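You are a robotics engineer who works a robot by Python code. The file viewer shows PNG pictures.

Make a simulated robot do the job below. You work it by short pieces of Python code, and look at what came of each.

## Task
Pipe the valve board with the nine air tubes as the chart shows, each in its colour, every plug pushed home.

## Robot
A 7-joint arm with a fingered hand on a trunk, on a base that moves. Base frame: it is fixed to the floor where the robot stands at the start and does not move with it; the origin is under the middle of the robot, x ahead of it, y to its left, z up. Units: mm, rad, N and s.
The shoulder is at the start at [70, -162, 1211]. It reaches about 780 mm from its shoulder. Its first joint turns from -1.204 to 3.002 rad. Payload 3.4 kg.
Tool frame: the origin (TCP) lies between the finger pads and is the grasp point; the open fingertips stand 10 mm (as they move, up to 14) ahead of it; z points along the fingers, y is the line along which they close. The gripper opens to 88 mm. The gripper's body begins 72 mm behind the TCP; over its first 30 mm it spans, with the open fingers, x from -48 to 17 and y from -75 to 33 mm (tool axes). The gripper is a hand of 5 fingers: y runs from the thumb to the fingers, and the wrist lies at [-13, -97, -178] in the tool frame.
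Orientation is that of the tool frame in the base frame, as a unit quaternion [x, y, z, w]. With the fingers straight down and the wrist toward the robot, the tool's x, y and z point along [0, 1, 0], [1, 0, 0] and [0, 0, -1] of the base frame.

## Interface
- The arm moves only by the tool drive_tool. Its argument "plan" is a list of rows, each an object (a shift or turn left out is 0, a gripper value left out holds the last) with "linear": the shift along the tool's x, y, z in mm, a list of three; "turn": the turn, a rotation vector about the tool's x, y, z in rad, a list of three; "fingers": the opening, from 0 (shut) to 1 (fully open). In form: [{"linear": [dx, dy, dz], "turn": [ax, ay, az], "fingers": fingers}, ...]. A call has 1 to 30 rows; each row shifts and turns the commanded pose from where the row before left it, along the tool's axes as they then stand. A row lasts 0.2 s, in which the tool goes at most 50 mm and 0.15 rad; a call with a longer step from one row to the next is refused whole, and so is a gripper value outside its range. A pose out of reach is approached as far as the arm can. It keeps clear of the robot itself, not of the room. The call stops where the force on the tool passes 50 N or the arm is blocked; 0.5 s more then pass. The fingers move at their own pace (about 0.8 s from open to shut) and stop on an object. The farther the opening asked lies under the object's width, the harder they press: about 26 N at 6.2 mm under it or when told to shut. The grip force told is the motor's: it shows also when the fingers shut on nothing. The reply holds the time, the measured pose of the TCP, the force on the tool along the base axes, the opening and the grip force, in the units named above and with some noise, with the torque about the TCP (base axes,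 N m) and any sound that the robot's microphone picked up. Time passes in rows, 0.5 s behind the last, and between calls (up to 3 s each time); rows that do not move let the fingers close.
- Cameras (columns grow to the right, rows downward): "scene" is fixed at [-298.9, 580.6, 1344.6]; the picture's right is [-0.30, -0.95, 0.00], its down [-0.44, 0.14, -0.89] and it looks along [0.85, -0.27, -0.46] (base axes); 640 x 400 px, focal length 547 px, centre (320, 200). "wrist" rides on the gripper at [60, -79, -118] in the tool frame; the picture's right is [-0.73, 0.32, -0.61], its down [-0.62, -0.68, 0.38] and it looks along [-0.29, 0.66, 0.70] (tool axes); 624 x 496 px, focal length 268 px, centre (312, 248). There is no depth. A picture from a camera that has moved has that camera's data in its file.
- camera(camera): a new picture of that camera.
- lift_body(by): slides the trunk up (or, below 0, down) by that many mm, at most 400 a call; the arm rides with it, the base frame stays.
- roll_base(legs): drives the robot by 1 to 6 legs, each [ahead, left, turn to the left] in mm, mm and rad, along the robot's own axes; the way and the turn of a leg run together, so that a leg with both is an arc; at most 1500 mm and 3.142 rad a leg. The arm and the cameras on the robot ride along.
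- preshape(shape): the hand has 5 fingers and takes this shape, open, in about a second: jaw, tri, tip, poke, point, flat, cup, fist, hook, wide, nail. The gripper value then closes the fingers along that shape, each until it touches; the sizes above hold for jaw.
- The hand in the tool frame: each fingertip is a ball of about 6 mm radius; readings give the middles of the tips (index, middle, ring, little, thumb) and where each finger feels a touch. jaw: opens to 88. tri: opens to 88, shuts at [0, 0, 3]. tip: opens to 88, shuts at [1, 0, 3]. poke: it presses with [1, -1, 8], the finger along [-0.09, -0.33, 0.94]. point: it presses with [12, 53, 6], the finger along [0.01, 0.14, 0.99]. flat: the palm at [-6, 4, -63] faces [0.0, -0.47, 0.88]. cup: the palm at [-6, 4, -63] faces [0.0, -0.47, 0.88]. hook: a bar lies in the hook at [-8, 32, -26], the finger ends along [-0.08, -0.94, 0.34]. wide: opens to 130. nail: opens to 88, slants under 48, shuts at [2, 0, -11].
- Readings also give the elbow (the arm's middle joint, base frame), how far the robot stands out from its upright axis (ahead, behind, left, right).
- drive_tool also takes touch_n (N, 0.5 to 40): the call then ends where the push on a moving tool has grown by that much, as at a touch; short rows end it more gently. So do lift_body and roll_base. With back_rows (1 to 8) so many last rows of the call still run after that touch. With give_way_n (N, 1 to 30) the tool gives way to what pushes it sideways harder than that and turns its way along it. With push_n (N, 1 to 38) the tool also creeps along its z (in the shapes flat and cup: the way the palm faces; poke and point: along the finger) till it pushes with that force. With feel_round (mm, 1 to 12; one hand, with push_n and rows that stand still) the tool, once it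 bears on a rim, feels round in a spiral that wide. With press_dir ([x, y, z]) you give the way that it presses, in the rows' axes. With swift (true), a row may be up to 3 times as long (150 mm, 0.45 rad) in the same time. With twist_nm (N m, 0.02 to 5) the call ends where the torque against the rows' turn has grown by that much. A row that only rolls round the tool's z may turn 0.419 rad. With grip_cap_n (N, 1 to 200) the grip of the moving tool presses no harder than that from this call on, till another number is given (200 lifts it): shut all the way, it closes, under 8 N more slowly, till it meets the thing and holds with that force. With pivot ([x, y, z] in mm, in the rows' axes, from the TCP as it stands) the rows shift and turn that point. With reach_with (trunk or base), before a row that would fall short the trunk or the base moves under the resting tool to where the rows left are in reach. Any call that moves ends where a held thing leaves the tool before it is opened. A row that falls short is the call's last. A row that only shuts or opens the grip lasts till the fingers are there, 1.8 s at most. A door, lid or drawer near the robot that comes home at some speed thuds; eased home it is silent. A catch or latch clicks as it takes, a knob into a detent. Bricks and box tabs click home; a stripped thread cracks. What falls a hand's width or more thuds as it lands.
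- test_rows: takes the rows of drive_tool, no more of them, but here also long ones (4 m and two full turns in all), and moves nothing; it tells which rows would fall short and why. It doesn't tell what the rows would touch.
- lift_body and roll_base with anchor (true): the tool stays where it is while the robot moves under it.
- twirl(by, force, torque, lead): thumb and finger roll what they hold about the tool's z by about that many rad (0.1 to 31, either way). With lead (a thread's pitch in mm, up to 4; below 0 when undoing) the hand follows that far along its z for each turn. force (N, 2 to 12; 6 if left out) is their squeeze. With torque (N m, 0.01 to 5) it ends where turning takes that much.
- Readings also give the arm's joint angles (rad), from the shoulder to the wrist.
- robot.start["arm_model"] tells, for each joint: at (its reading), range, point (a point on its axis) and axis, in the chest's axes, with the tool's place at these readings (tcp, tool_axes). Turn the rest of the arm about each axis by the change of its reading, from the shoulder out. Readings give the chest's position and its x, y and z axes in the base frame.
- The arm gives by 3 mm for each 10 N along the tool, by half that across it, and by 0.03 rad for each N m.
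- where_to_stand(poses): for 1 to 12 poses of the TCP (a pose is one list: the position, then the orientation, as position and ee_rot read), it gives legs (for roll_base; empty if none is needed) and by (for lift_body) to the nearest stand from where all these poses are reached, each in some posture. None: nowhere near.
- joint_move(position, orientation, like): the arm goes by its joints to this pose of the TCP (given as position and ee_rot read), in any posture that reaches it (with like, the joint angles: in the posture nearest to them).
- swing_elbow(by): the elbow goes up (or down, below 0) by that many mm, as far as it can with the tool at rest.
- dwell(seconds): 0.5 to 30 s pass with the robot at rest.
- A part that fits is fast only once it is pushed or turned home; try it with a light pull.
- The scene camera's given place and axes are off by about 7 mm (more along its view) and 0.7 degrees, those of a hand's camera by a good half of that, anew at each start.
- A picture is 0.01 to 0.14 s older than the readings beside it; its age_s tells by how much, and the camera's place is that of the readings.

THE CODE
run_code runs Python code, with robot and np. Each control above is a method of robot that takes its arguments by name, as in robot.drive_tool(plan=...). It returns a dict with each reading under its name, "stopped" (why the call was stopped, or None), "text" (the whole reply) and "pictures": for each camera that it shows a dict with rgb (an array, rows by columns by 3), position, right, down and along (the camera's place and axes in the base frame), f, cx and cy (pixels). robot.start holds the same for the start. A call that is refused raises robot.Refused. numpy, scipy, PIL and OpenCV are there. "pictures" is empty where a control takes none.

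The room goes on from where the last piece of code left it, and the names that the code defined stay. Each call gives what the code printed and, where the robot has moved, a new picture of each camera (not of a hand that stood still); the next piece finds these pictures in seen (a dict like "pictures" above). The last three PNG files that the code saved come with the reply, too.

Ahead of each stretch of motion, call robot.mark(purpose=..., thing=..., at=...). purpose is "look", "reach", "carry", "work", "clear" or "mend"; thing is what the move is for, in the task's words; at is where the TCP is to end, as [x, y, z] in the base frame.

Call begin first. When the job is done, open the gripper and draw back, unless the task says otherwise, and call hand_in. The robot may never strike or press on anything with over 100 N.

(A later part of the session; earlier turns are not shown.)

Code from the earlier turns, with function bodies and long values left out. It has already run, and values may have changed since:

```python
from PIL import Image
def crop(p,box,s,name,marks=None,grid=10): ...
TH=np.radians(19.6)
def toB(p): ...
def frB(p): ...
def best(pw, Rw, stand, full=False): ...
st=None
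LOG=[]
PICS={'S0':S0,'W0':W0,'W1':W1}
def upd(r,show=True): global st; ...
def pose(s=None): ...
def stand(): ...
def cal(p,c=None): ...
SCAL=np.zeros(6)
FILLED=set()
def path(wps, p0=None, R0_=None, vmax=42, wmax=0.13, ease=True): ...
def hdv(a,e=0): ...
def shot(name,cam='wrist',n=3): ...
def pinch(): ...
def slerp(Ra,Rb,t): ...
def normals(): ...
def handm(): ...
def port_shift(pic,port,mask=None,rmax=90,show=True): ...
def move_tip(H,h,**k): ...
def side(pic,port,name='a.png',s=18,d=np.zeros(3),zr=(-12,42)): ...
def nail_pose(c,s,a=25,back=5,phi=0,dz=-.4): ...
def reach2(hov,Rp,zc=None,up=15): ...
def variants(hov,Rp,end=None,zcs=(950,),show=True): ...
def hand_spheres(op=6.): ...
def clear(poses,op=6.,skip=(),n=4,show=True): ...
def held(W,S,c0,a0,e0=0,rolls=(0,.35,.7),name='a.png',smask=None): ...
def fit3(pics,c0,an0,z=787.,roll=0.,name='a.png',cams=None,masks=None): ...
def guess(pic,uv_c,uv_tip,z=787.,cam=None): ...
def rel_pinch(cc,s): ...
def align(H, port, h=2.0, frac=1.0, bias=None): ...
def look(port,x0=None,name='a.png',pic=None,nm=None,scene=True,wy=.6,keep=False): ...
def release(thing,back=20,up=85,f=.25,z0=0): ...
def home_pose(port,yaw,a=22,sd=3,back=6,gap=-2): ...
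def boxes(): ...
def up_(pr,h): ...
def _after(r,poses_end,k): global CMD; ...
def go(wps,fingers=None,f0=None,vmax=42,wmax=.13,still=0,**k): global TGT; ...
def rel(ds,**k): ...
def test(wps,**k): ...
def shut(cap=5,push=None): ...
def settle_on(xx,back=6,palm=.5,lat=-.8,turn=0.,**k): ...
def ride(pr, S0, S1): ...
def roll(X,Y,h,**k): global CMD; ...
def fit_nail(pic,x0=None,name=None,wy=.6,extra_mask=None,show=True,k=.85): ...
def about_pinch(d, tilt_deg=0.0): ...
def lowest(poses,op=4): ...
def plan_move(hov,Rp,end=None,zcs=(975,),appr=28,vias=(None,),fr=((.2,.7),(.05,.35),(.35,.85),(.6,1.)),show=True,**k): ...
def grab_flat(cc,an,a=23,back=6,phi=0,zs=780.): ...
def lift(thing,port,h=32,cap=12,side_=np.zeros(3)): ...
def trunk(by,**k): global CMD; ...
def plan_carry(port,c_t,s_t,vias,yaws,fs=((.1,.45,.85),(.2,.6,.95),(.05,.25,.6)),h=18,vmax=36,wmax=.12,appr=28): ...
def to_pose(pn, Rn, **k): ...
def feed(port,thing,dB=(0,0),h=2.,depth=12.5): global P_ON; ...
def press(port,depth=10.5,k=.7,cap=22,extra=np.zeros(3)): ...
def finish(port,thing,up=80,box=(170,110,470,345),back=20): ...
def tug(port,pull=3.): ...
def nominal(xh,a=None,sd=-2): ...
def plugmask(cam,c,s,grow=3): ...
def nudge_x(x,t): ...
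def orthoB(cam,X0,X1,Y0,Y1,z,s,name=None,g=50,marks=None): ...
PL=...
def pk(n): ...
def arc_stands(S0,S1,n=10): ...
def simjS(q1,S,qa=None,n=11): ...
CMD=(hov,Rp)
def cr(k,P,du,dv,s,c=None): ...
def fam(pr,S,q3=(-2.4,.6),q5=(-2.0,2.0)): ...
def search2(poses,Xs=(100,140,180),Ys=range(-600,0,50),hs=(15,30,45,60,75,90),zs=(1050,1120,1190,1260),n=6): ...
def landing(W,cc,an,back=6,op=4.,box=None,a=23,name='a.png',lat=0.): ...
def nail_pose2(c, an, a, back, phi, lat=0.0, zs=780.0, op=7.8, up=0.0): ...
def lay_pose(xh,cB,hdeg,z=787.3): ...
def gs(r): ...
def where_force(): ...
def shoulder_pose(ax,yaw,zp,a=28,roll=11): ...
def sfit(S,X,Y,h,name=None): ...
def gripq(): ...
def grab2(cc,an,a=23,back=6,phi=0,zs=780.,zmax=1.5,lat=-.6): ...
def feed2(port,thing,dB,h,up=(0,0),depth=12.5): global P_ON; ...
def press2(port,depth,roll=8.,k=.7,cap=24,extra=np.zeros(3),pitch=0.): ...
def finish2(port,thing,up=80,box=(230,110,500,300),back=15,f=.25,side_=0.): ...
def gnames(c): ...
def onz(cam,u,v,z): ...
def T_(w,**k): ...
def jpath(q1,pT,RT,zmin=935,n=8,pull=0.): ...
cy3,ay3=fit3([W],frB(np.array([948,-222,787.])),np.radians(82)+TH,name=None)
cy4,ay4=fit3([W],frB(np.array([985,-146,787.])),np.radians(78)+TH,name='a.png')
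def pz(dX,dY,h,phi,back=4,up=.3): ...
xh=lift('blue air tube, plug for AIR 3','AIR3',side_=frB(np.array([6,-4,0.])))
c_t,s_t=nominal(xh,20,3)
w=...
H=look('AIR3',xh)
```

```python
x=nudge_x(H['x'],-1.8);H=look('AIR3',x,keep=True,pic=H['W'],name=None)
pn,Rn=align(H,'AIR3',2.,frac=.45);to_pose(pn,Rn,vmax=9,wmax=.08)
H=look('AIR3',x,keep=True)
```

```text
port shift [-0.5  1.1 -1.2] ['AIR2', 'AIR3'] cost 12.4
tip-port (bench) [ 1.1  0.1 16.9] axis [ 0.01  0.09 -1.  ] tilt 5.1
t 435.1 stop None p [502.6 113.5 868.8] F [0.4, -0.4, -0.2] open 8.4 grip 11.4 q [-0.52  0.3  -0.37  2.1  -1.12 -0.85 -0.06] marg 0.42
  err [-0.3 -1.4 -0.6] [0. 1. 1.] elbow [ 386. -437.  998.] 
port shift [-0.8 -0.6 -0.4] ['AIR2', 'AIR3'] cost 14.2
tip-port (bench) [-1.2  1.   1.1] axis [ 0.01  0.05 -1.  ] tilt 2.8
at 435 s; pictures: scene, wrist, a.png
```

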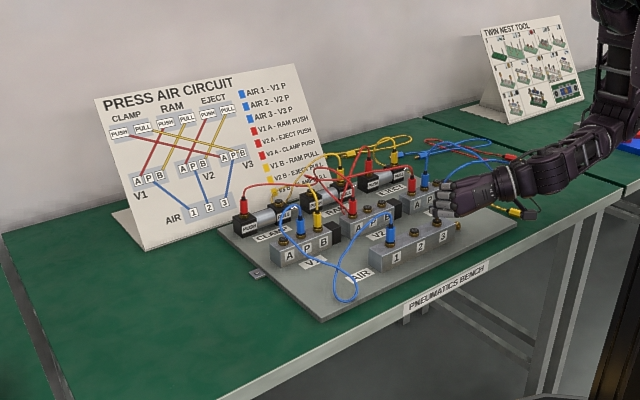

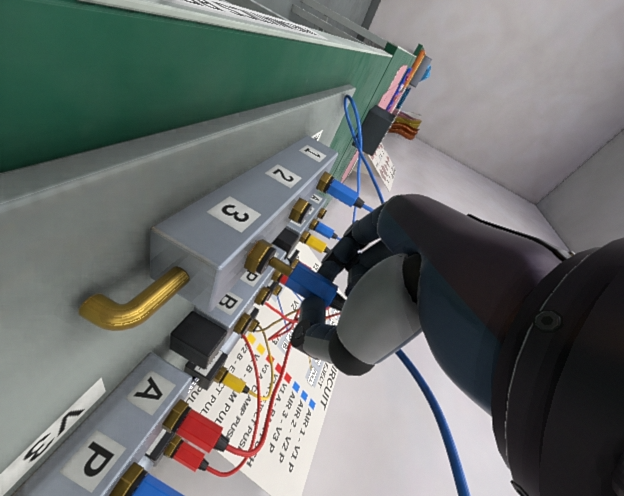

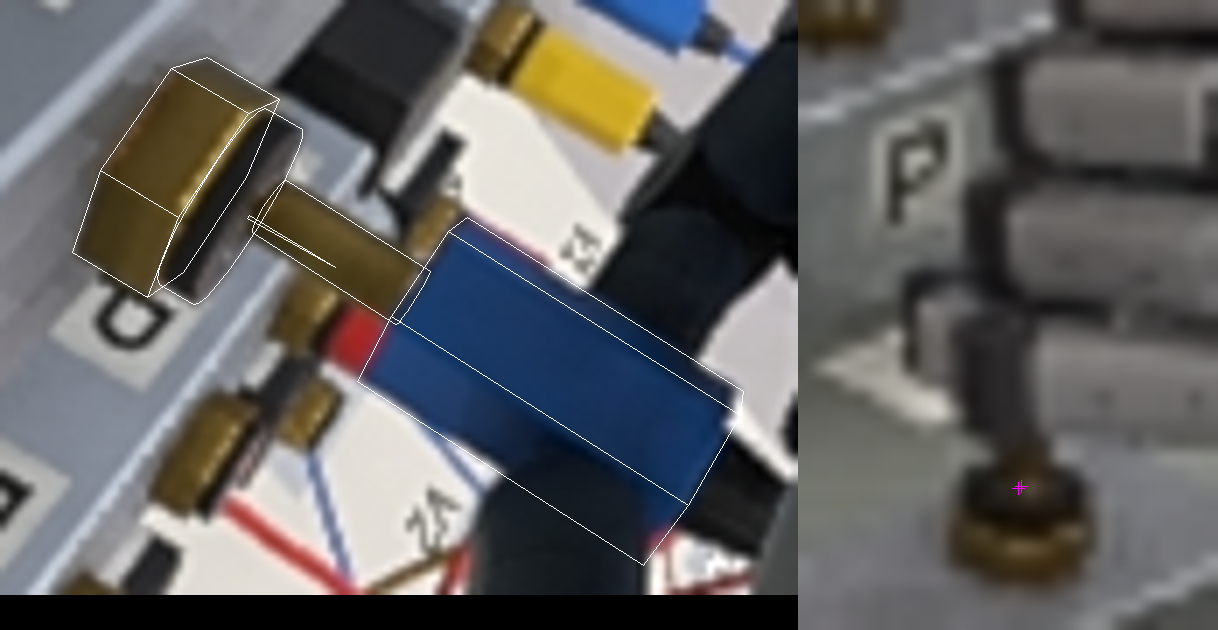

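```python
im=feed2('AIR3','blue air tube, plug into AIR 3',(1.3,-.6),1.1,up=(0,.5))
```

```text
t 437.3 stop stopped in row 6: the force on the tool changed by as much as was asked; the commanded pose now lies on the row's line, as far along as the tool got p [502.6 113.4 857.3] F [-1.1, -0.9, 4.3] open 8.5 grip 11.7 q [-0.51  0.31 -0.38  2.05 -1.15 -0.84 -0.01] marg 0.46
  moved [  0.   -0.1 -11.5] asked [  1.3   0.3 -13.6]  [3.1, 9.4, -10.8] [1.0, -12.0, -11.7] 
   index centre [  3.1   9.4 -10.8] z 857.4 touch-centre (tool) [ 0.5 -3.8 -0.4] elev -0.0
   thumb centre [  1.  -12.  -11.7] z 861.5 touch-centre (tool) [ 0.2  3.9 -0.4] elev -5.0
  drift [ -1.3  -0.4 -11.5]
at 437 s; pictures: scene, wrist, a.png
```

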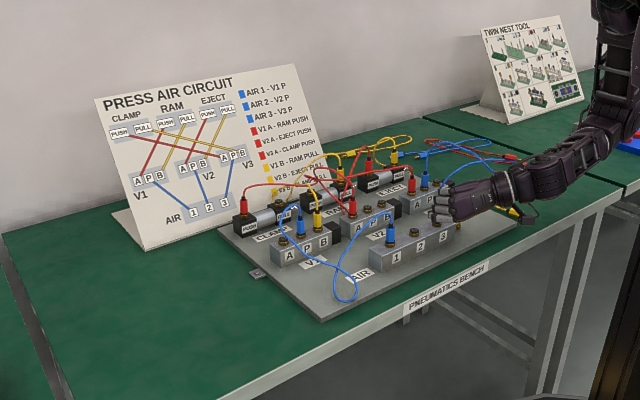

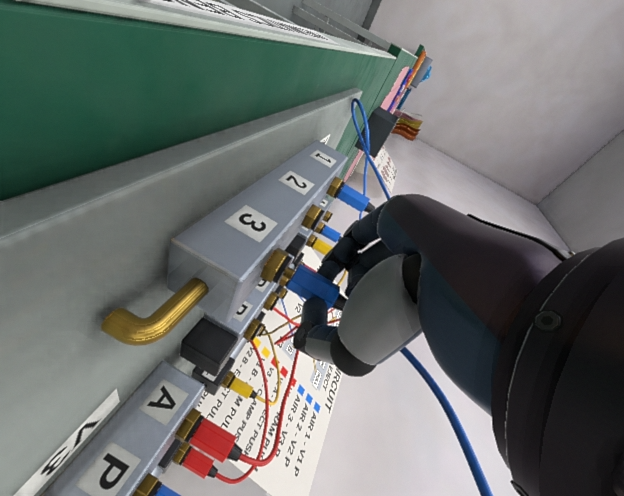

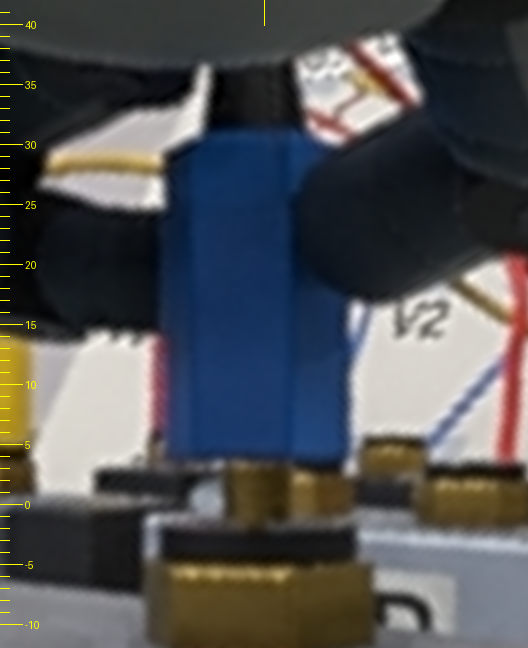

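```python
def thumbward(mm):
    y=pose()[1][:,1].copy();y[2]=0;return -y/np.linalg.norm(y)*mm
im=press2('AIR3',5.3+(20-4.3)*.38,roll=11,k=0.,extra=thumbward(1.8),cap=200);where_force()
```

```text
clearance [(16.6, 'AIR', 'tIP', 0), (23.7, 'table', 'cam', 0), (26.7, 'AIR2', 'iPIP', 0)]
t 438.6 stop None p [502.5 113.7 851.8] F [-0.4, 0.7, 18.0] open 8.4 grip 26.0 q [-0.54  0.3  -0.36  1.95 -1.44 -0.74  0.42] marg 0.56
  heard snap
   index centre [  3.1   8.6 -11.5] z 853.8 touch-centre (tool) [ 0.2 -2.7 -0.8] elev -4.0
   thumb centre [ -0.7 -11.3 -13.2] z 855.8 touch-centre (tool) [0.1 4.2 0.6] elev 2.0
F [-0.4  0.7 18. ] T [-0.09  0.17 -0.02] line of force passes (bench) [500.9 -63.  851.8]
at 439 s; pictures: scene, wrist, a.png
```

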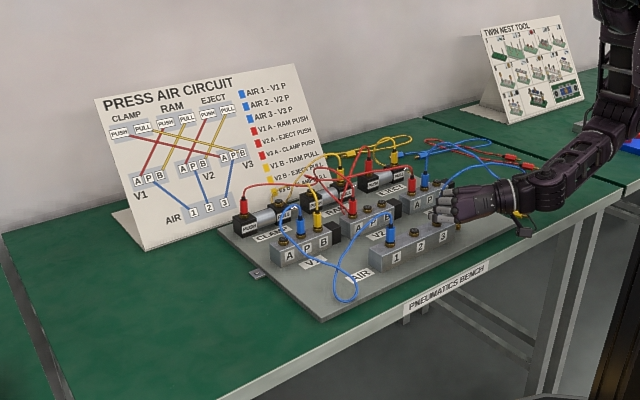

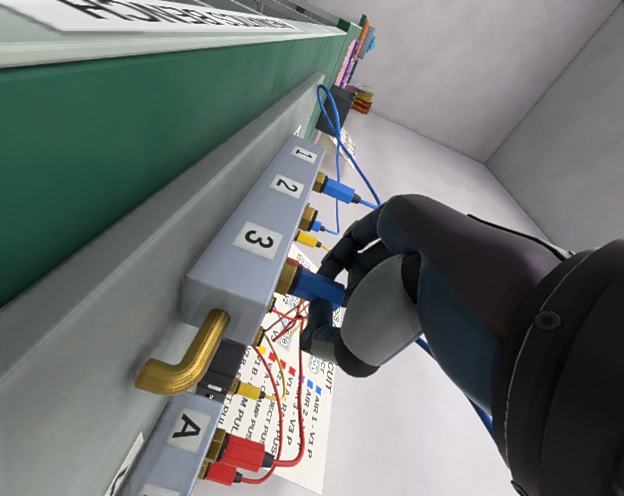

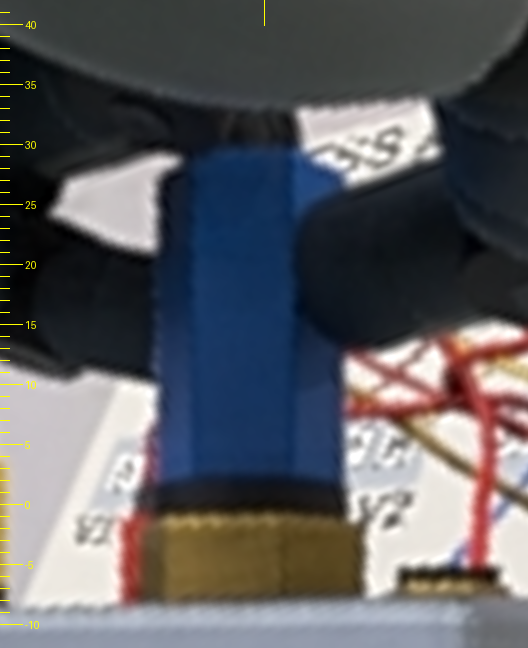

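```python
W,S=finish2('AIR3','blue air tube, plug in AIR 3',up=100,box=(300,100,560,290),back=30)
orthoB(cal(S,SCAL),420,1060,-640,-80,785,1.6,'c.png')
```

```text
t 439.7 stop None p [502.9 113.5 853.4] F [-2.5, 0.9, -3.8] open 6.6 grip 26.5 q [-0.55  0.3  -0.35  1.97 -1.42 -0.75  0.39] marg 0.54
  moved [ 0.4 -0.2  1.6] asked [-0.1  0.2  9.9]  [3.0, 9.1, -11.9] [-1.2, -11.4, -12.4] 
t 441.7 stop None p [475.   93.5 953.5] F [0.0, 0.0, 0.4] open 22.8 grip 0.1 q [-0.65  0.26 -0.4   2.39 -1.21 -0.86 -0.07] marg 0.12
  moved [-27.9 -20.  100.1] asked [-30.6 -19.  100. ]  [1.3, 16.9, -10.3] [1.2, -18.2, -12.7] 
None None
at 442 s; pictures: scene, wrist, a.png, b.png, c.png
```

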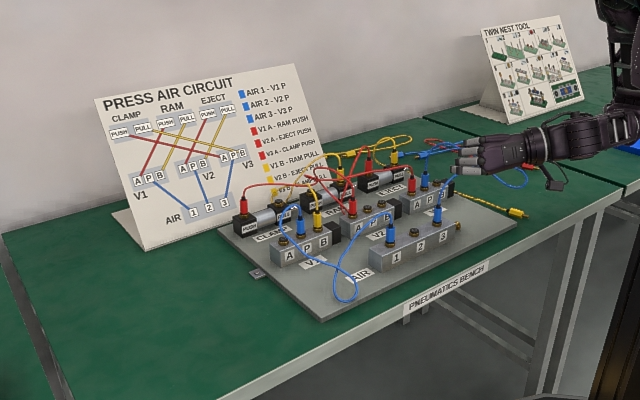

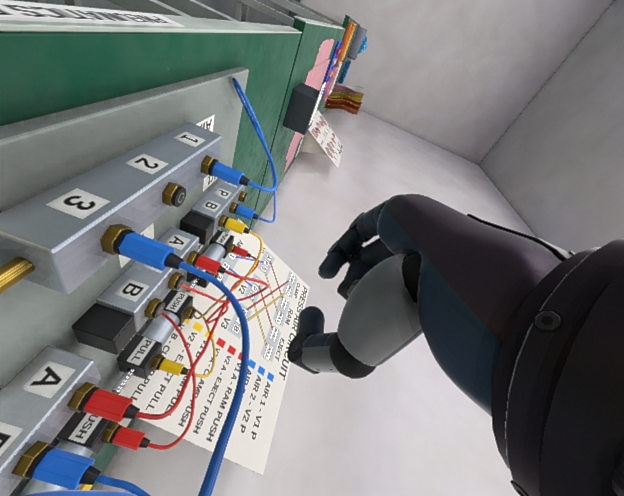

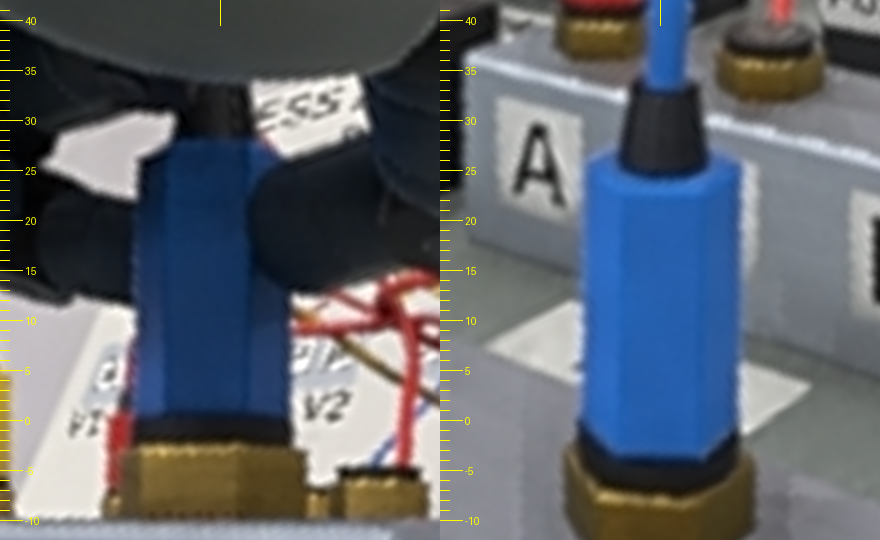

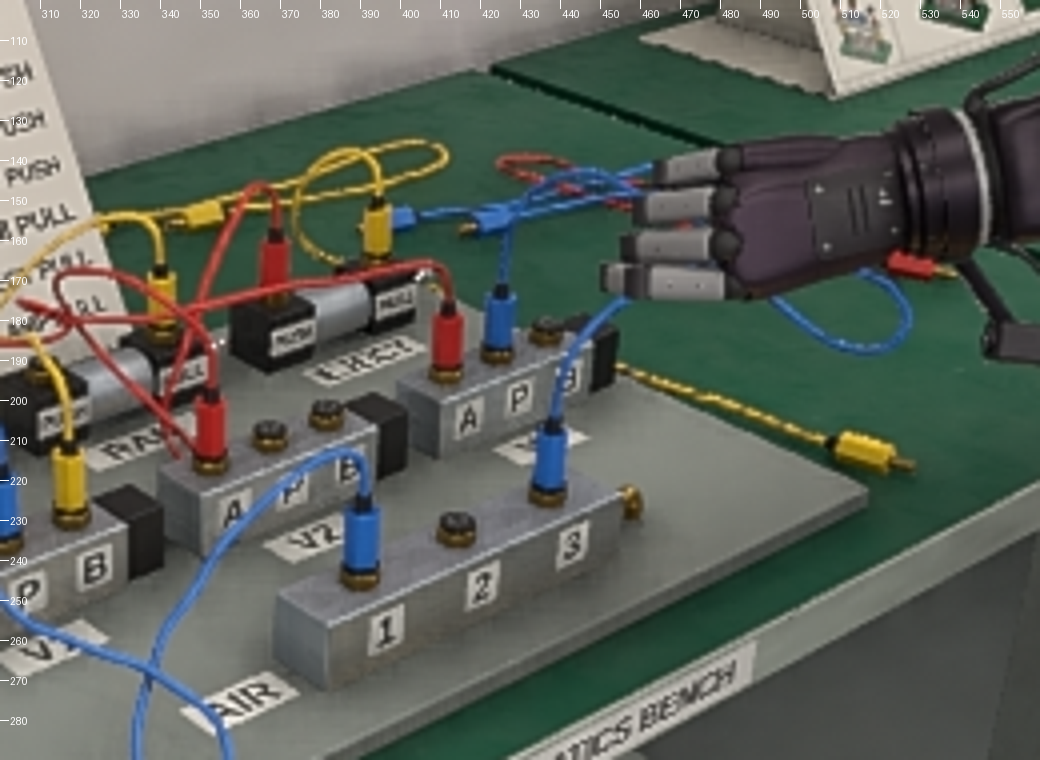

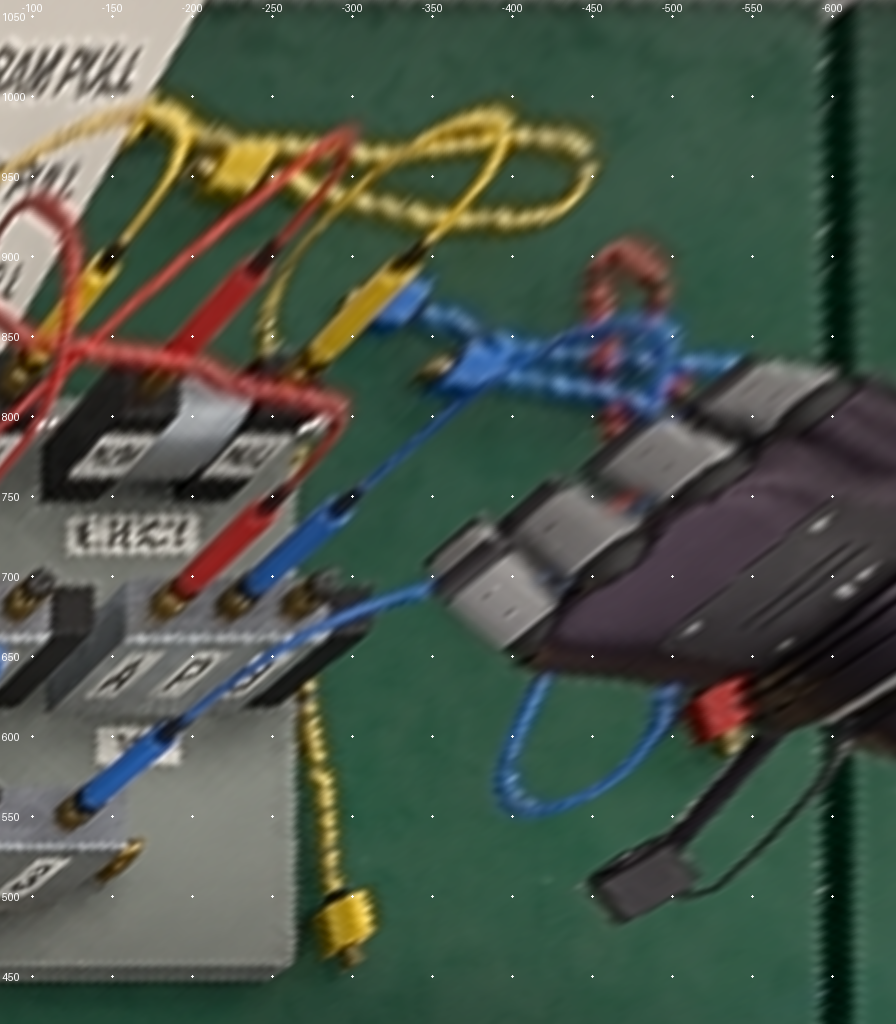

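```python
Fsave=set(FILLED)
for port,yaws in(('CLpull',(-30,-15,0,10,20,30,40,110,116,122,128,134,165,175)),('RAMpush',(-15,0,10,20,110,116,122,128,134)),('V1A',(-30,-10,10,30,40,50,60,70))):
    for yaw in yaws: print(port,yaw,end='');clear([home_pose(port,yaw,a=20,gap=0)],op=0,skip=(port,),n=3)
print(stand())
for z in(1050,1090,1130): print(z,[round(best(*nail_pose(c_,hdv(a_),23,6),(*stand()[:3],z)),2) for c_,a_ in((cy4,ay4),(cy3,ay3))],round(best(*home_pose('V3B',125),(*stand()[:3],z)),2))
```

```text
CLpull -30  clearance [(-11.8, 'CLpushboot', 'thenar', 0), (3.0, 'CLpush', 'tbase', 0), (20.5, 'CL', 'iDIP', 0)]
CLpull -15  clearance [(-3.9, 'CLpushboot', 'palm3', 0), (3.2, 'CLpush', 'palm1', 0), (21.0, 'CL', 'iDIP', 0)]
CLpull 0  clearance [(-13.6, 'CLpushboot', 'palm1', 0), (-0.0, 'CLpush', 'palm1', 0), (21.2, 'CL', 'iDIP', 0)]
CLpull 10  clearance [(-11.9, 'CLpushboot', 'palm1', 0), (0.1, 'CLpush', 'palm1', 0), (0.9, 'V1', 'cam', 0)]
CLpull 20  clearance [(-15.2, 'V1A', 'cam', 0), (-9.4, 'V1', 'cam', 0), (-2.8, 'CLpushboot', 'palm1', 0)]
CLpull 30  clearance [(-18.8, 'V1A', 'cam', 0), (-9.4, 'V1', 'cam', 0), (-1.5, 'V1P', 'cam', 0)]
CLpull 40  clearance [(-17.3, 'V1P', 'cam', 0), (-12.6, 'V1Pboot', 'cam', 0), (-9.4, 'V1', 'cam', 0)]
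CLpull 110  clearance [(3.6, 'V2', 'cam', 0), (8.4, 'V2P', 'cam', 0), (12.6, 'V2Aboot', 'cuff', 0)]
CLpull 116  clearance [(15.4, 'V2', 'cam', 0), (20.1, 'CL', 'iDIP', 0), (21.5, 'V2P', 'cam', 0)]
CLpull 122  clearance [(20.1, 'CL', 'iDIP', 0), (23.6, 'RAM', 'cam', 0), (26.6, 'board', 'cam', 0)]
CLpull 128  clearance [(9.9, 'RAM', 'cam', 0), (15.7, 'RAMpull', 'cam', 0), (20.1, 'CL', 'iDIP', 0)]
CLpull 134  clearance [(-2.8, 'RAM', 'cam', 0), (-0.0, 'RAMpull', 'cam', 0), (5.3, 'RAMpullboot', 'cam', 0)]
CLpull 165  clearance [(10.7, 'RAM', 'cam', 0), (11.8, 'RAMpullboot', 'cuff', 0), (16.9, 'RAMpull', 'cam', 0)]
CLpull 175  clearance [(0.3, 'chart', 'cam', 0), (21.2, 'CL', 'iDIP', 0), (26.8, 'RAMpush', 'palm1', 0)]
RAMpush -15  clearance [(10.9, 'CL', 'cam', 0), (11.8, 'CLpushboot', 'cuff', 0), (16.9, 'CLpush', 'cam', 0)]
RAMpush 0  clearance [(8.4, 'V1', 'cam', 0), (13.6, 'V1P', 'cam', 0), (18.4, 'V1Pboot', 'cam', 0)]
RAMpush 10  clearance [(-7.1, 'V1', 'cam', 0), (-7.0, 'V1P', 'cam', 0), (-2.4, 'V1Pboot', 'cam', 0)]
RAMpush 20  clearance [(-21.0, 'V1B', 'cam', 0), (-15.5, 'V1Bboot', 'cam', 0), (-9.4, 'V1', 'cam', 0)]
RAMpush 110  clearance [(9.2, 'V3Aboot', 'wrist', 0), (10.3, 'sol2', 'cam', 0), (11.2, 'V2', 'cam', 0)]
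RAMpush 116  clearance [(10.7, 'RAMpull', 'tbase', 0), (11.7, 'V3Aboot', 'wrist', 0), (12.3, 'RAMpullboot', 'tbase', 0)]
RAMpush 122  clearance [(6.2, 'RAMpull', 'tbase', 0), (6.6, 'RAMpullboot', 'tbase', 0), (20.2, 'V3Aboot', 'wrist', 0)]
RAMpush 128  clearance [(1.8, 'RAMpullboot', 'tbase', 0), (3.2, 'RAMpull', 'tbase', 0), (9.9, 'EJ', 'cam', 0)]
RAMpush 134  clearance [(-4.1, 'RAMpullboot', 'thenar', 0), (-2.8, 'EJ', 'cam', 0), (-0.0, 'EJpush', 'cam', 0)]
V1A -30  clearance [(15.2, 'V1P', 'iDIP', 0), (20.4, 'V1', 'iDIP', 0), (21.5, 'V1Pboot', 'iDIP', 0)]
V1A -10  clearance [(21.0, 'V1', 'iDIP', 0), (21.6, 'V1P', 'itip', 0), (26.5, 'V1Pboot', 'itip', 0)]
V1A 10  clearance [(20.9, 'V1', 'iDIP', 0), (21.0, 'V1P', 'ttip', 0), (26.3, 'V1Pboot', 'ttip', 0)]
V1A 30  clearance [(16.5, 'V1P', 'ttip', 0), (20.2, 'V1', 'iDIP', 0), (21.8, 'V1Pboot', 'ttip', 0)]
V1A 40  clearance [(14.6, 'V1P', 'ttip', 0), (19.7, 'V1Pboot', 'ttip', 0), (20.0, 'V1', 'iDIP', 0)]
V1A 50  clearance [(9.6, 'V1P', 'tIP', 0), (15.9, 'V1Pboot', 'tIP', 0), (20.1, 'V1', 'iDIP', 0)]
V1A 60  clearance [(4.4, 'V1P', 'tIP', 0), (10.7, 'V1Pboot', 'tIP', 0), (20.4, 'V1', 'iDIP', 0)]
V1A 70  clearance [(-0.8, 'V1P', 'tIP', 0), (5.4, 'V1Pboot', 'tIP', 0), (20.8, 'V1', 'iDIP', 0)]
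(np.float64(180.737595754355), np.float64(-290.4586226658375), np.float64(1.1899154666091114), 1268.2)
1050 [np.float64(0.55), np.float64(0.85)] 0.01
1090 [np.float64(0.43), np.float64(0.76)] 0.1
1130 [np.float64(0.25), np.float64(0.65)] 0.2
at 442 s; pictures: none, as the robot has not moved
```

```python
g,Rp=nail_pose(cy4,hdv(ay4),23,6);dz=stand()[3]-1085
clear([(g,Rp)],op=7.8,skip=('table',))
w=plan_move(g+[0,0,26+dz],Rp,[(g+[0,0,dz],Rp)],zcs=(1010,),appr=0,fr=((.1,.7),(.05,.4),(.3,.9)),vias=(None,(0,-60)))
```

```text
clearance [(43.1, 'chart', 'cam', 0), (89.4, 'EJpullboot', 'wrist', 0), (92.4, 'EJpull', 'wrist', 0), (106.2, 'EJ', 'wrist', 0)]
1010 None 0.1 0.7 19 would fall short: row 2, 3 (row 2: joint 4 at its end (1 is at the shoulder); short by 9.0 mm and 0.017 rad; another posture of th
1010 None 0.05 0.4 20 would fall short: row 2, 3 (row 2: joint 4 at its end (1 is at the shoulder); short by 7.0 mm and 0.0 rad; another posture of the 
1010 None 0.3 0.9 22 would fall short: row 4, 5, 6, 7, 9 (row 4: joint 4 at its end (1 is at the shoulder); short by 10.0 mm and 0.07 rad; another post
1010 (0, -60) 0.1 0.7 20 would fall short: row 2, 3, 4, 5, 6, 7 (row 2: joint 4 at its end (1 is at the shoulder); short by 11.0 mm and 0.017 rad; another 
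1010 (0, -60) 0.05 0.4 21 would fall short: row 2, 3 (row 2: joint 4 at its end (1 is at the shoulder); short by 11.0 mm and 0.017 rad; another posture of t
1010 (0, -60) 0.3 0.9 22 would fall short: row 4, 5, 6, 7, 8, 9, 10, 11, 12, 13, 14 (row 4: joint 4 at its end (1 is at the shoulder); short by 20.0 mm and
at 442 s; pictures: scene, wrist
```

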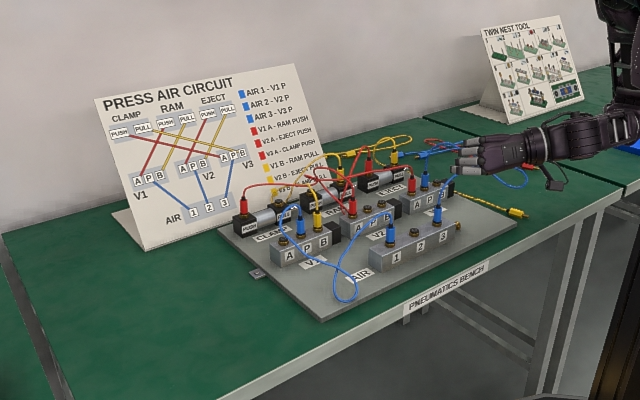

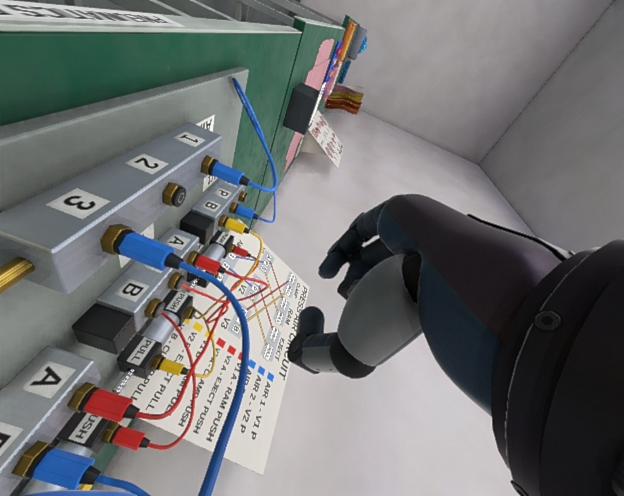

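```python
p,R=CMD;hov=g+[0,0,26+dz];good=None
for v1,v2,f in(((520,-15,985),(690,-50,1005),(.06,.4)),((530,0,985),(690,-40,1005),(.03,.25)),((540,-30,980),(700,-80,1000),(.05,.45))):
    w=[(frB(np.array(v1,float)),slerp(R,Rp,f[0])),(frB(np.array(v2,float)),slerp(R,Rp,f[1])),(hov+frB(np.array([-70,-15,0.])),slerp(R,Rp,.9)),(hov,Rp)]
    if T_(w+[(g+[0,0,dz],Rp)]):
        P_=path(w,*CMD);clear(P_,op=7);print(lowest(P_));good=w;break
```

```text
20 every row is in reach
  clearance [(70.9, 'chart', 'iDIP', 14), (76.4, 'AIR3boot', 'ttip', 0), (93.2, 'AIR3', 'ttip', 0), (105.6, 'EJpushboot', 'tIP', 11)]
[ 956.  972.  978.  980.  983.  979.  990.  993.  992.  991.  990.  989.  989. 1006. 1070. 1078. 9999. 9999. 9999.]
at 442 s; pictures: scene, wrist
```

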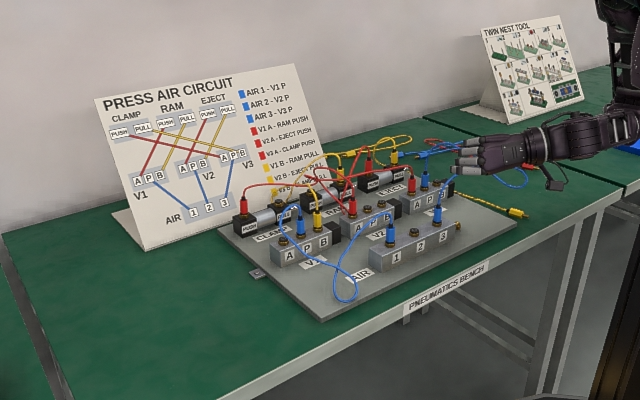

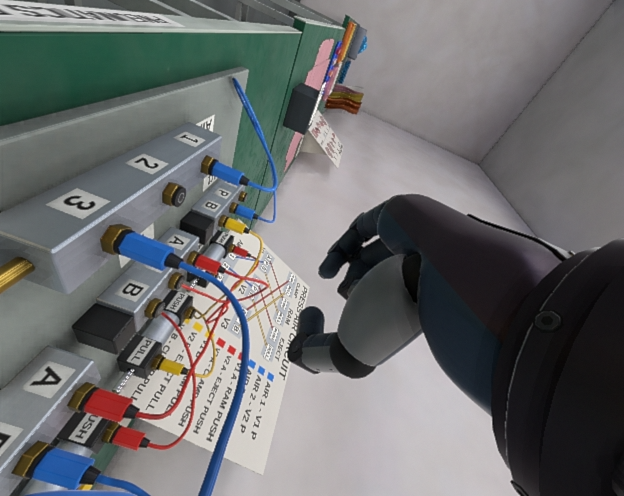

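```python
robot.mark(purpose='reach',thing='yellow air tube, plug for V3 B',at=g.tolist())
go(good,fingers=.27)
S=shot('Sloop','scene',8);W=shot('Wloop');crop(S,(380,110,560,260),6,'a.png')
```

```text
t 446.3 stop None p [974.6 188.1 989. ] F [-0.2, 0.2, 0.0] open 23.6 grip 0.0 q [ 0.5   0.82  0.75  0.92  0.32 -1.11  0.37] marg 0.31
  err [0.5 3.9 4. ] [-3. -2.  4.] elbow [ 621. -268. 1111.]
at 446 s; pictures: scene, wrist, a.png
```

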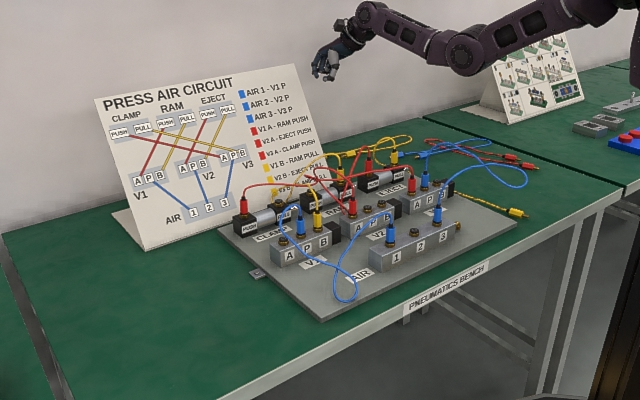

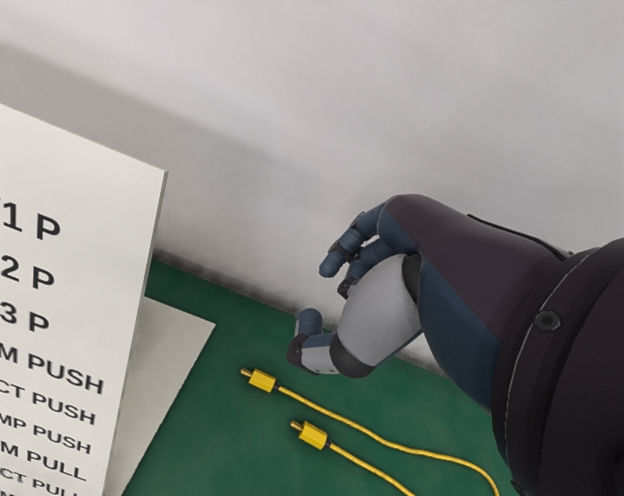

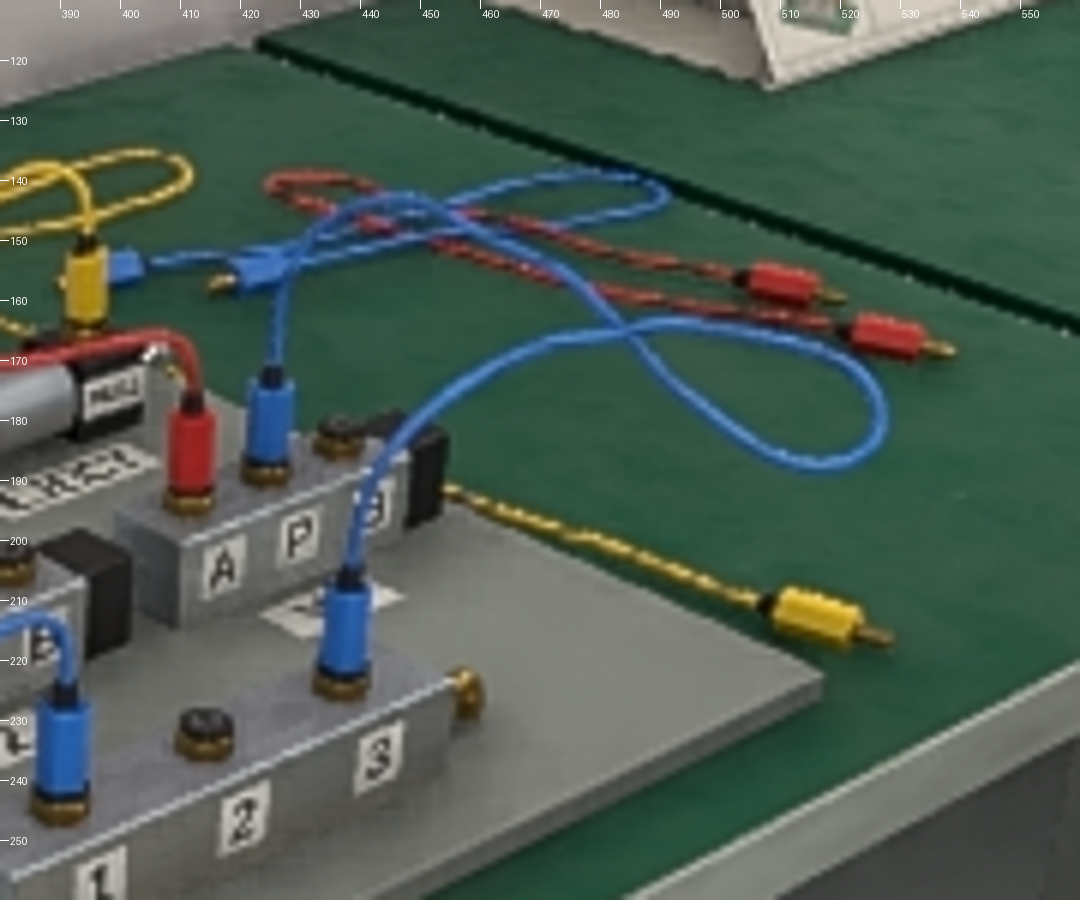

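```python
r=upd(robot.swing_elbow(by=140));print(toB(np.array(st['elbow'])).round(),r['text'][:200] if r['stopped'] else '')
e_=toB(np.array(st['elbow']))
if e_[2]-dz>1020:
    trunk(-(pose()[0][2]-g[2]-27));print(toB(np.array(st['elbow'])).round())
    W=shot('W%d'%len(LOG));cc,an=fit3([W],cy4,ay4,name='b.png');print(toB(cc).round(1),np.degrees(an-TH));landing(W,cc,an,op=7.8)
```

```text
t 448.4 stop None p [972.6 187.7 988.3] F [0.1, 0.5, -0.1] open 23.6 grip 0.0 q [ 1.54  0.69  2.09  0.93 -1.07 -0.75 -0.67] marg 0.48
[ 642. -162. 1247.] 
t 451.1 stop None p [973.8 187.7 804.4] F [0.8, 0.4, 0.1] open 23.6 grip 0.1 q [ 1.53  0.7   2.09  0.93 -1.08 -0.75 -0.66] marg 0.47
[ 639. -161. 1059.]
lying [972.3 187.6] heading 106.1 cost 15.9
[ 978.9 -149.4  787. ] 86.45001537814615
at 451 s; pictures: scene, wrist, b.png, a.png
```

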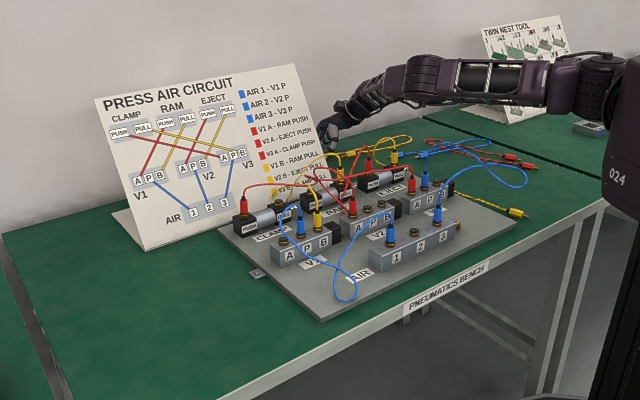

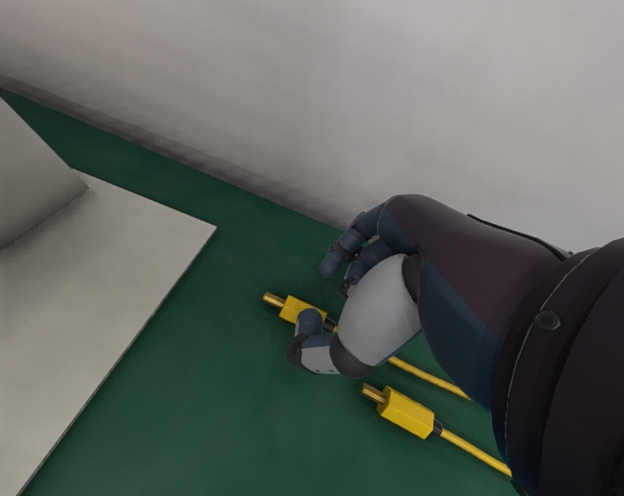

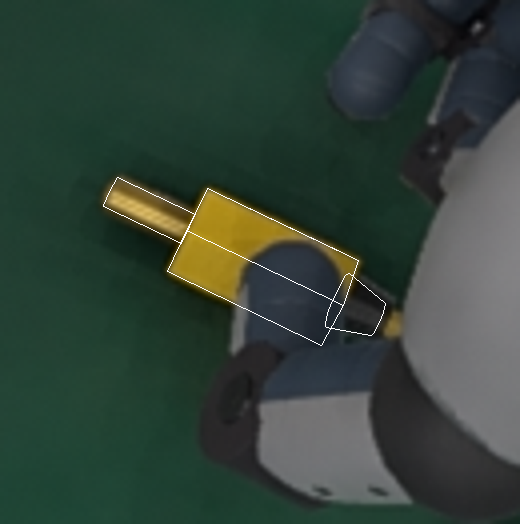

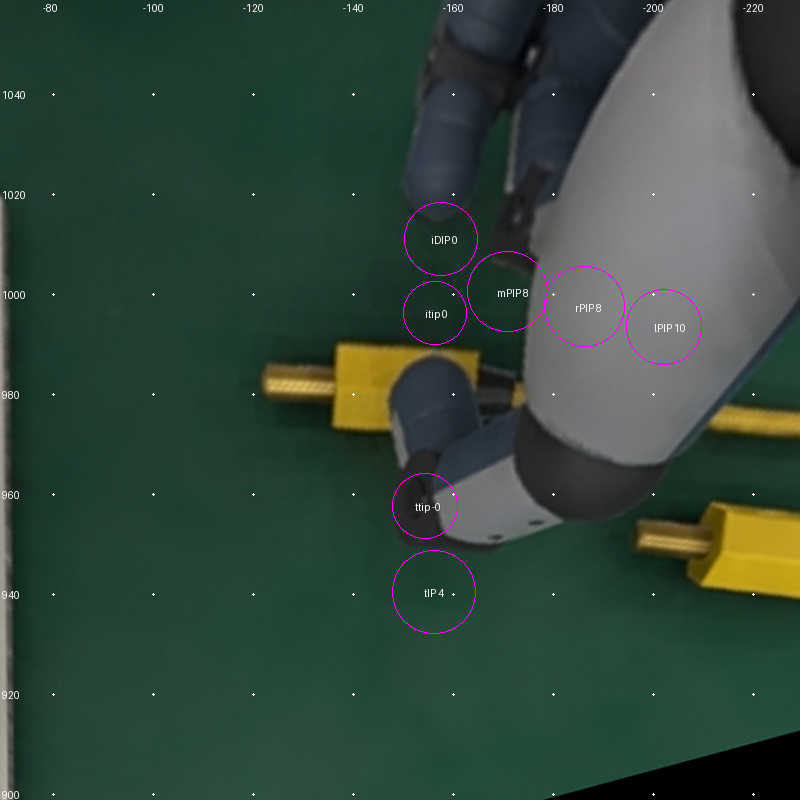

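```python
S=shot('Sx','scene',6);Image.fromarray(S['rgb']).resize((1280,800),Image.BICUBIC).save('b.png')
W=shot('Wx');Image.fromarray(W['rgb']).resize((1248,992),Image.BICUBIC).save('a.png')
print(PL)
```

```text
{'y1': (485, -310, 176), 'y2': (563, -399, 185), 'r3': (742, -380, -22), 'r4': (790, -434, -20), 'r1': (615, -524, 196), 'r2': (677, -537, 198), 'b1': (828, -368, 88), 'b2': (868, -316, 82), 'y3': (945, -222, 80), 'y4': (980, -160, 78), 'b3': (848, -188, 112), 'b4': (858, -125, 112)}
at 451 s; pictures: b.png, a.png
```

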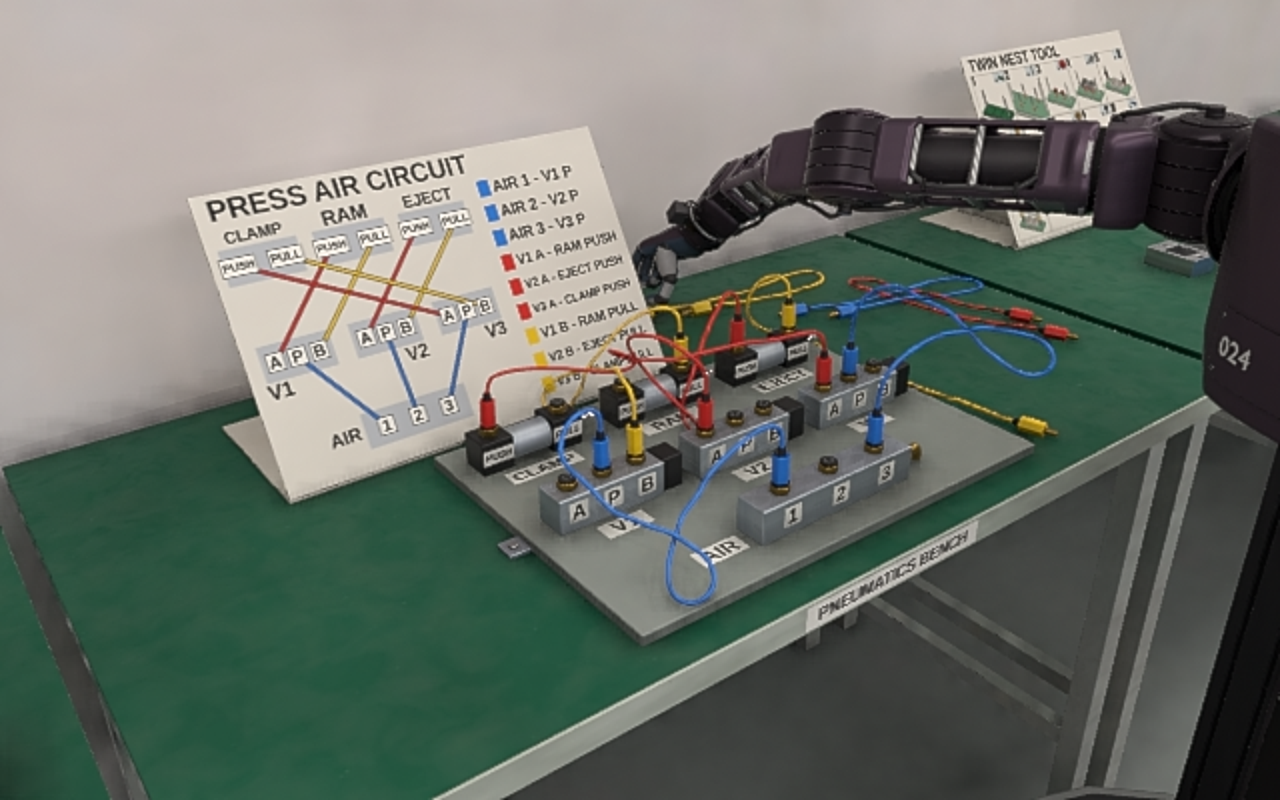

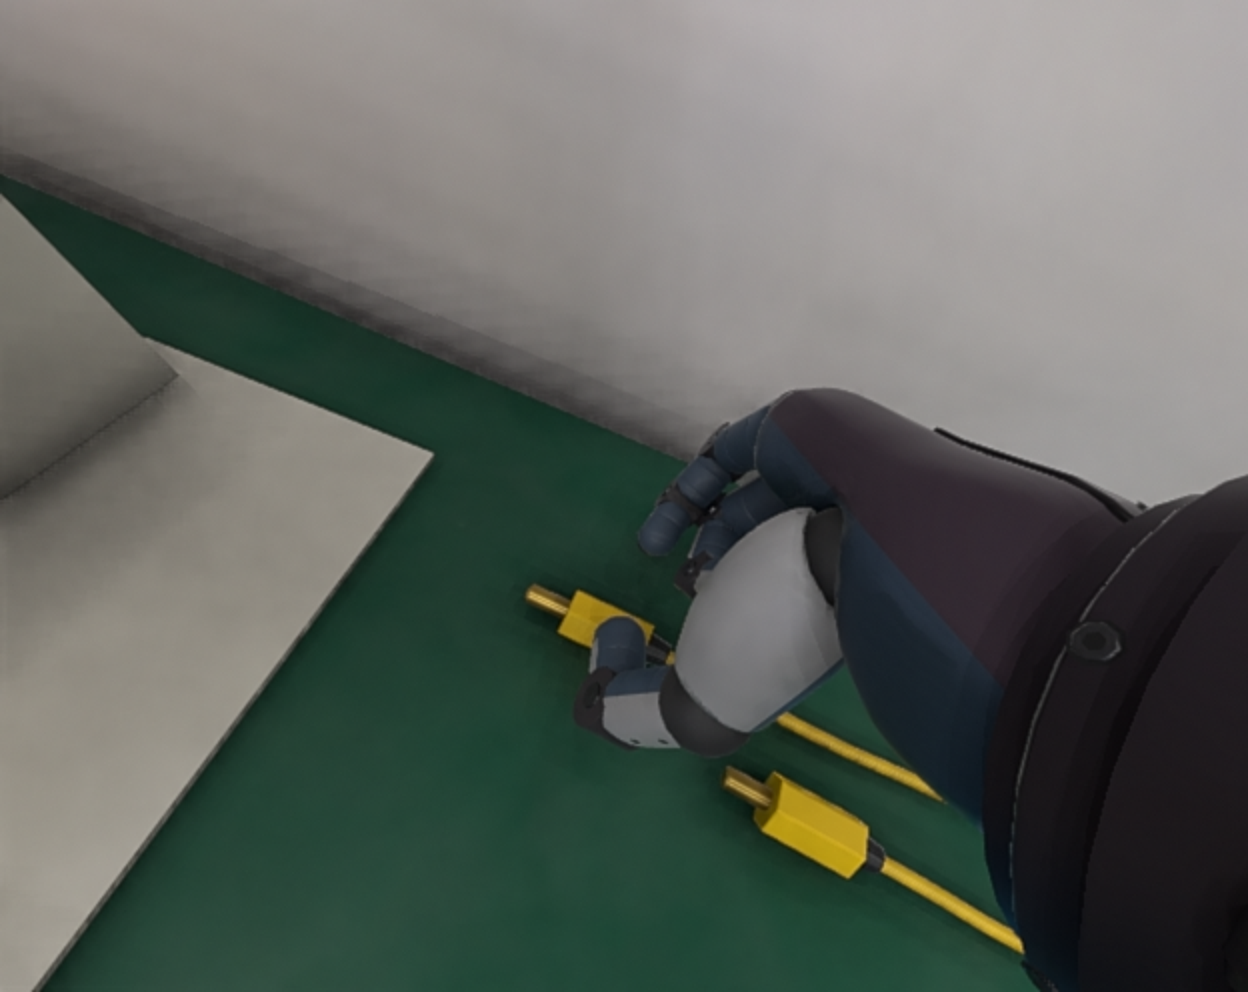

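```python
robot.mark(purpose='reach',thing='yellow air tube, plug for V3 B',at=nail_pose(cc,hdv(an),23,6)[0].tolist())
ok=grab2(cc,an);print(ok,pinch())
```

```text
t 452.4 stop None p [972.2 182.5 776.4] F [-0.9, 0.3, 0.7] open 23.7 grip 0.0 q [ 1.45  0.71  2.14  0.89 -1.02 -0.72 -0.68] marg 0.42
  err [-1.3 -2.  -0.4] [-0. -2. -7.] elbow [ 639. -167. 1043.] 
pinch along -7.8 lat -1.2 up 0.1 tips z [np.float64(786.8), np.float64(787.4)]
t 452.9 stop None p [972.1 182.6 776.2] F [0.4, 0.5, 1.3] open 23.9 grip 0.0 q [ 1.45  0.71  2.14  0.89 -1.02 -0.72 -0.68] marg 0.42
pinch along -7.7 lat -1.3 up -0.1 tips z [np.float64(786.6), np.float64(787.2)]
[[-1.6, 14.2, -4.9], None, None, None, [-1.5, -17.2, -5.4]]
t 454.4 stop None p [972.7 182.8 776.2] F [-0.3, 0.3, 2.7] open 12.4 grip 5.2 q [ 1.45  0.71  2.15  0.89 -1.02 -0.72 -0.68] marg 0.42
   [3.0, 10.3, -11.5] [1.7, -14.2, -12.4]
   index centre [  3.   10.3 -11.5] z 788.0 touch-centre (tool) [-1.4 -2.7  0.3] elev -16.0
   thumb centre [  1.7 -14.2 -12.4] z 788.2 touch-centre (tool) [0.  3.9 1.4] elev -18.0
sum of normals -33.72291486455167
False [971.48 179.86 788.12]
at 454 s; pictures: scene, wrist
```

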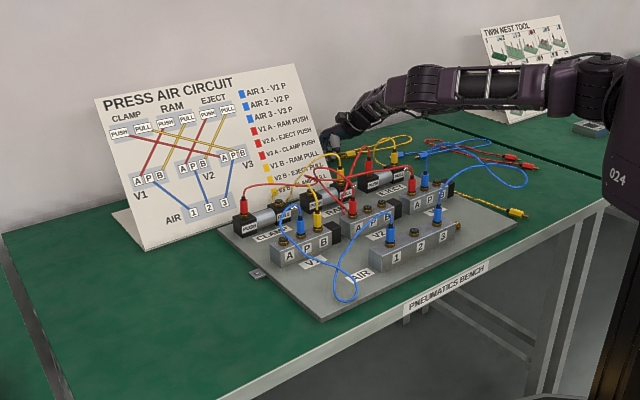

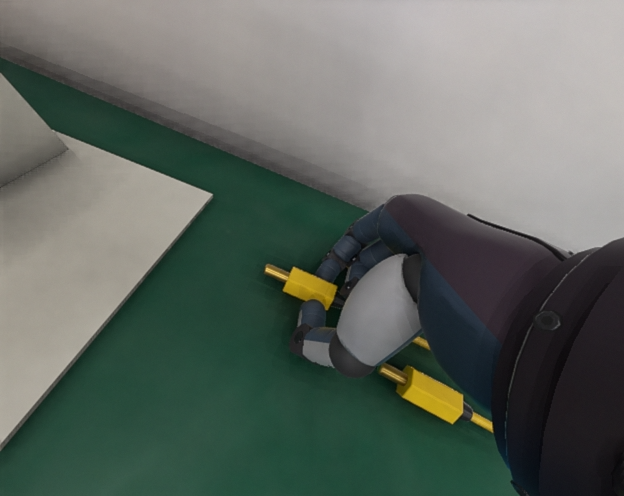

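```python
xh=lift('yellow air tube, plug for V3 B','V3B');print(gripq(),xh)
```

```text
t 455.8 stop None p [973.4 181.7 805.2] F [0.4, 0.6, 0.6] open 9.8 grip 5.5 q [ 1.54  0.68  2.07  0.96 -1.05 -0.77 -0.67] marg 0.5
  moved [ 0.7 -1.1 29. ] asked [ 0.  0. 32.]  [3.0, 10.3, -11.5] [1.5, -13.1, -12.1] 
   index centre [  3.   10.3 -11.5] z 817.0 touch-centre (tool) [ 0.1 -4.7 -0.1] elev 1.0
   thumb centre [  1.5 -13.1 -12.1] z 816.9 touch-centre (tool) [0.3 3.9 2. ] elev -23.0
held c [ 8.9 -0.9 -9.3] a 22.5 side -0.2 roll 15.0 ahead 7.1 off [-0.2  0.3] cost [np.float64(11.1), np.float64(11.1), np.float64(11.4), np.float64(11.4)] tips [[33.4, -1.0, 0.8], [33.3, -1.0, 0.9], [33.9, -1.9, -0.2]]
   ray correction 0.8
-21.567519060292838 [ 8.58 -0.44 -8.72  0.39 -0.    0.26]
at 456 s; pictures: scene, wrist, a.png
```

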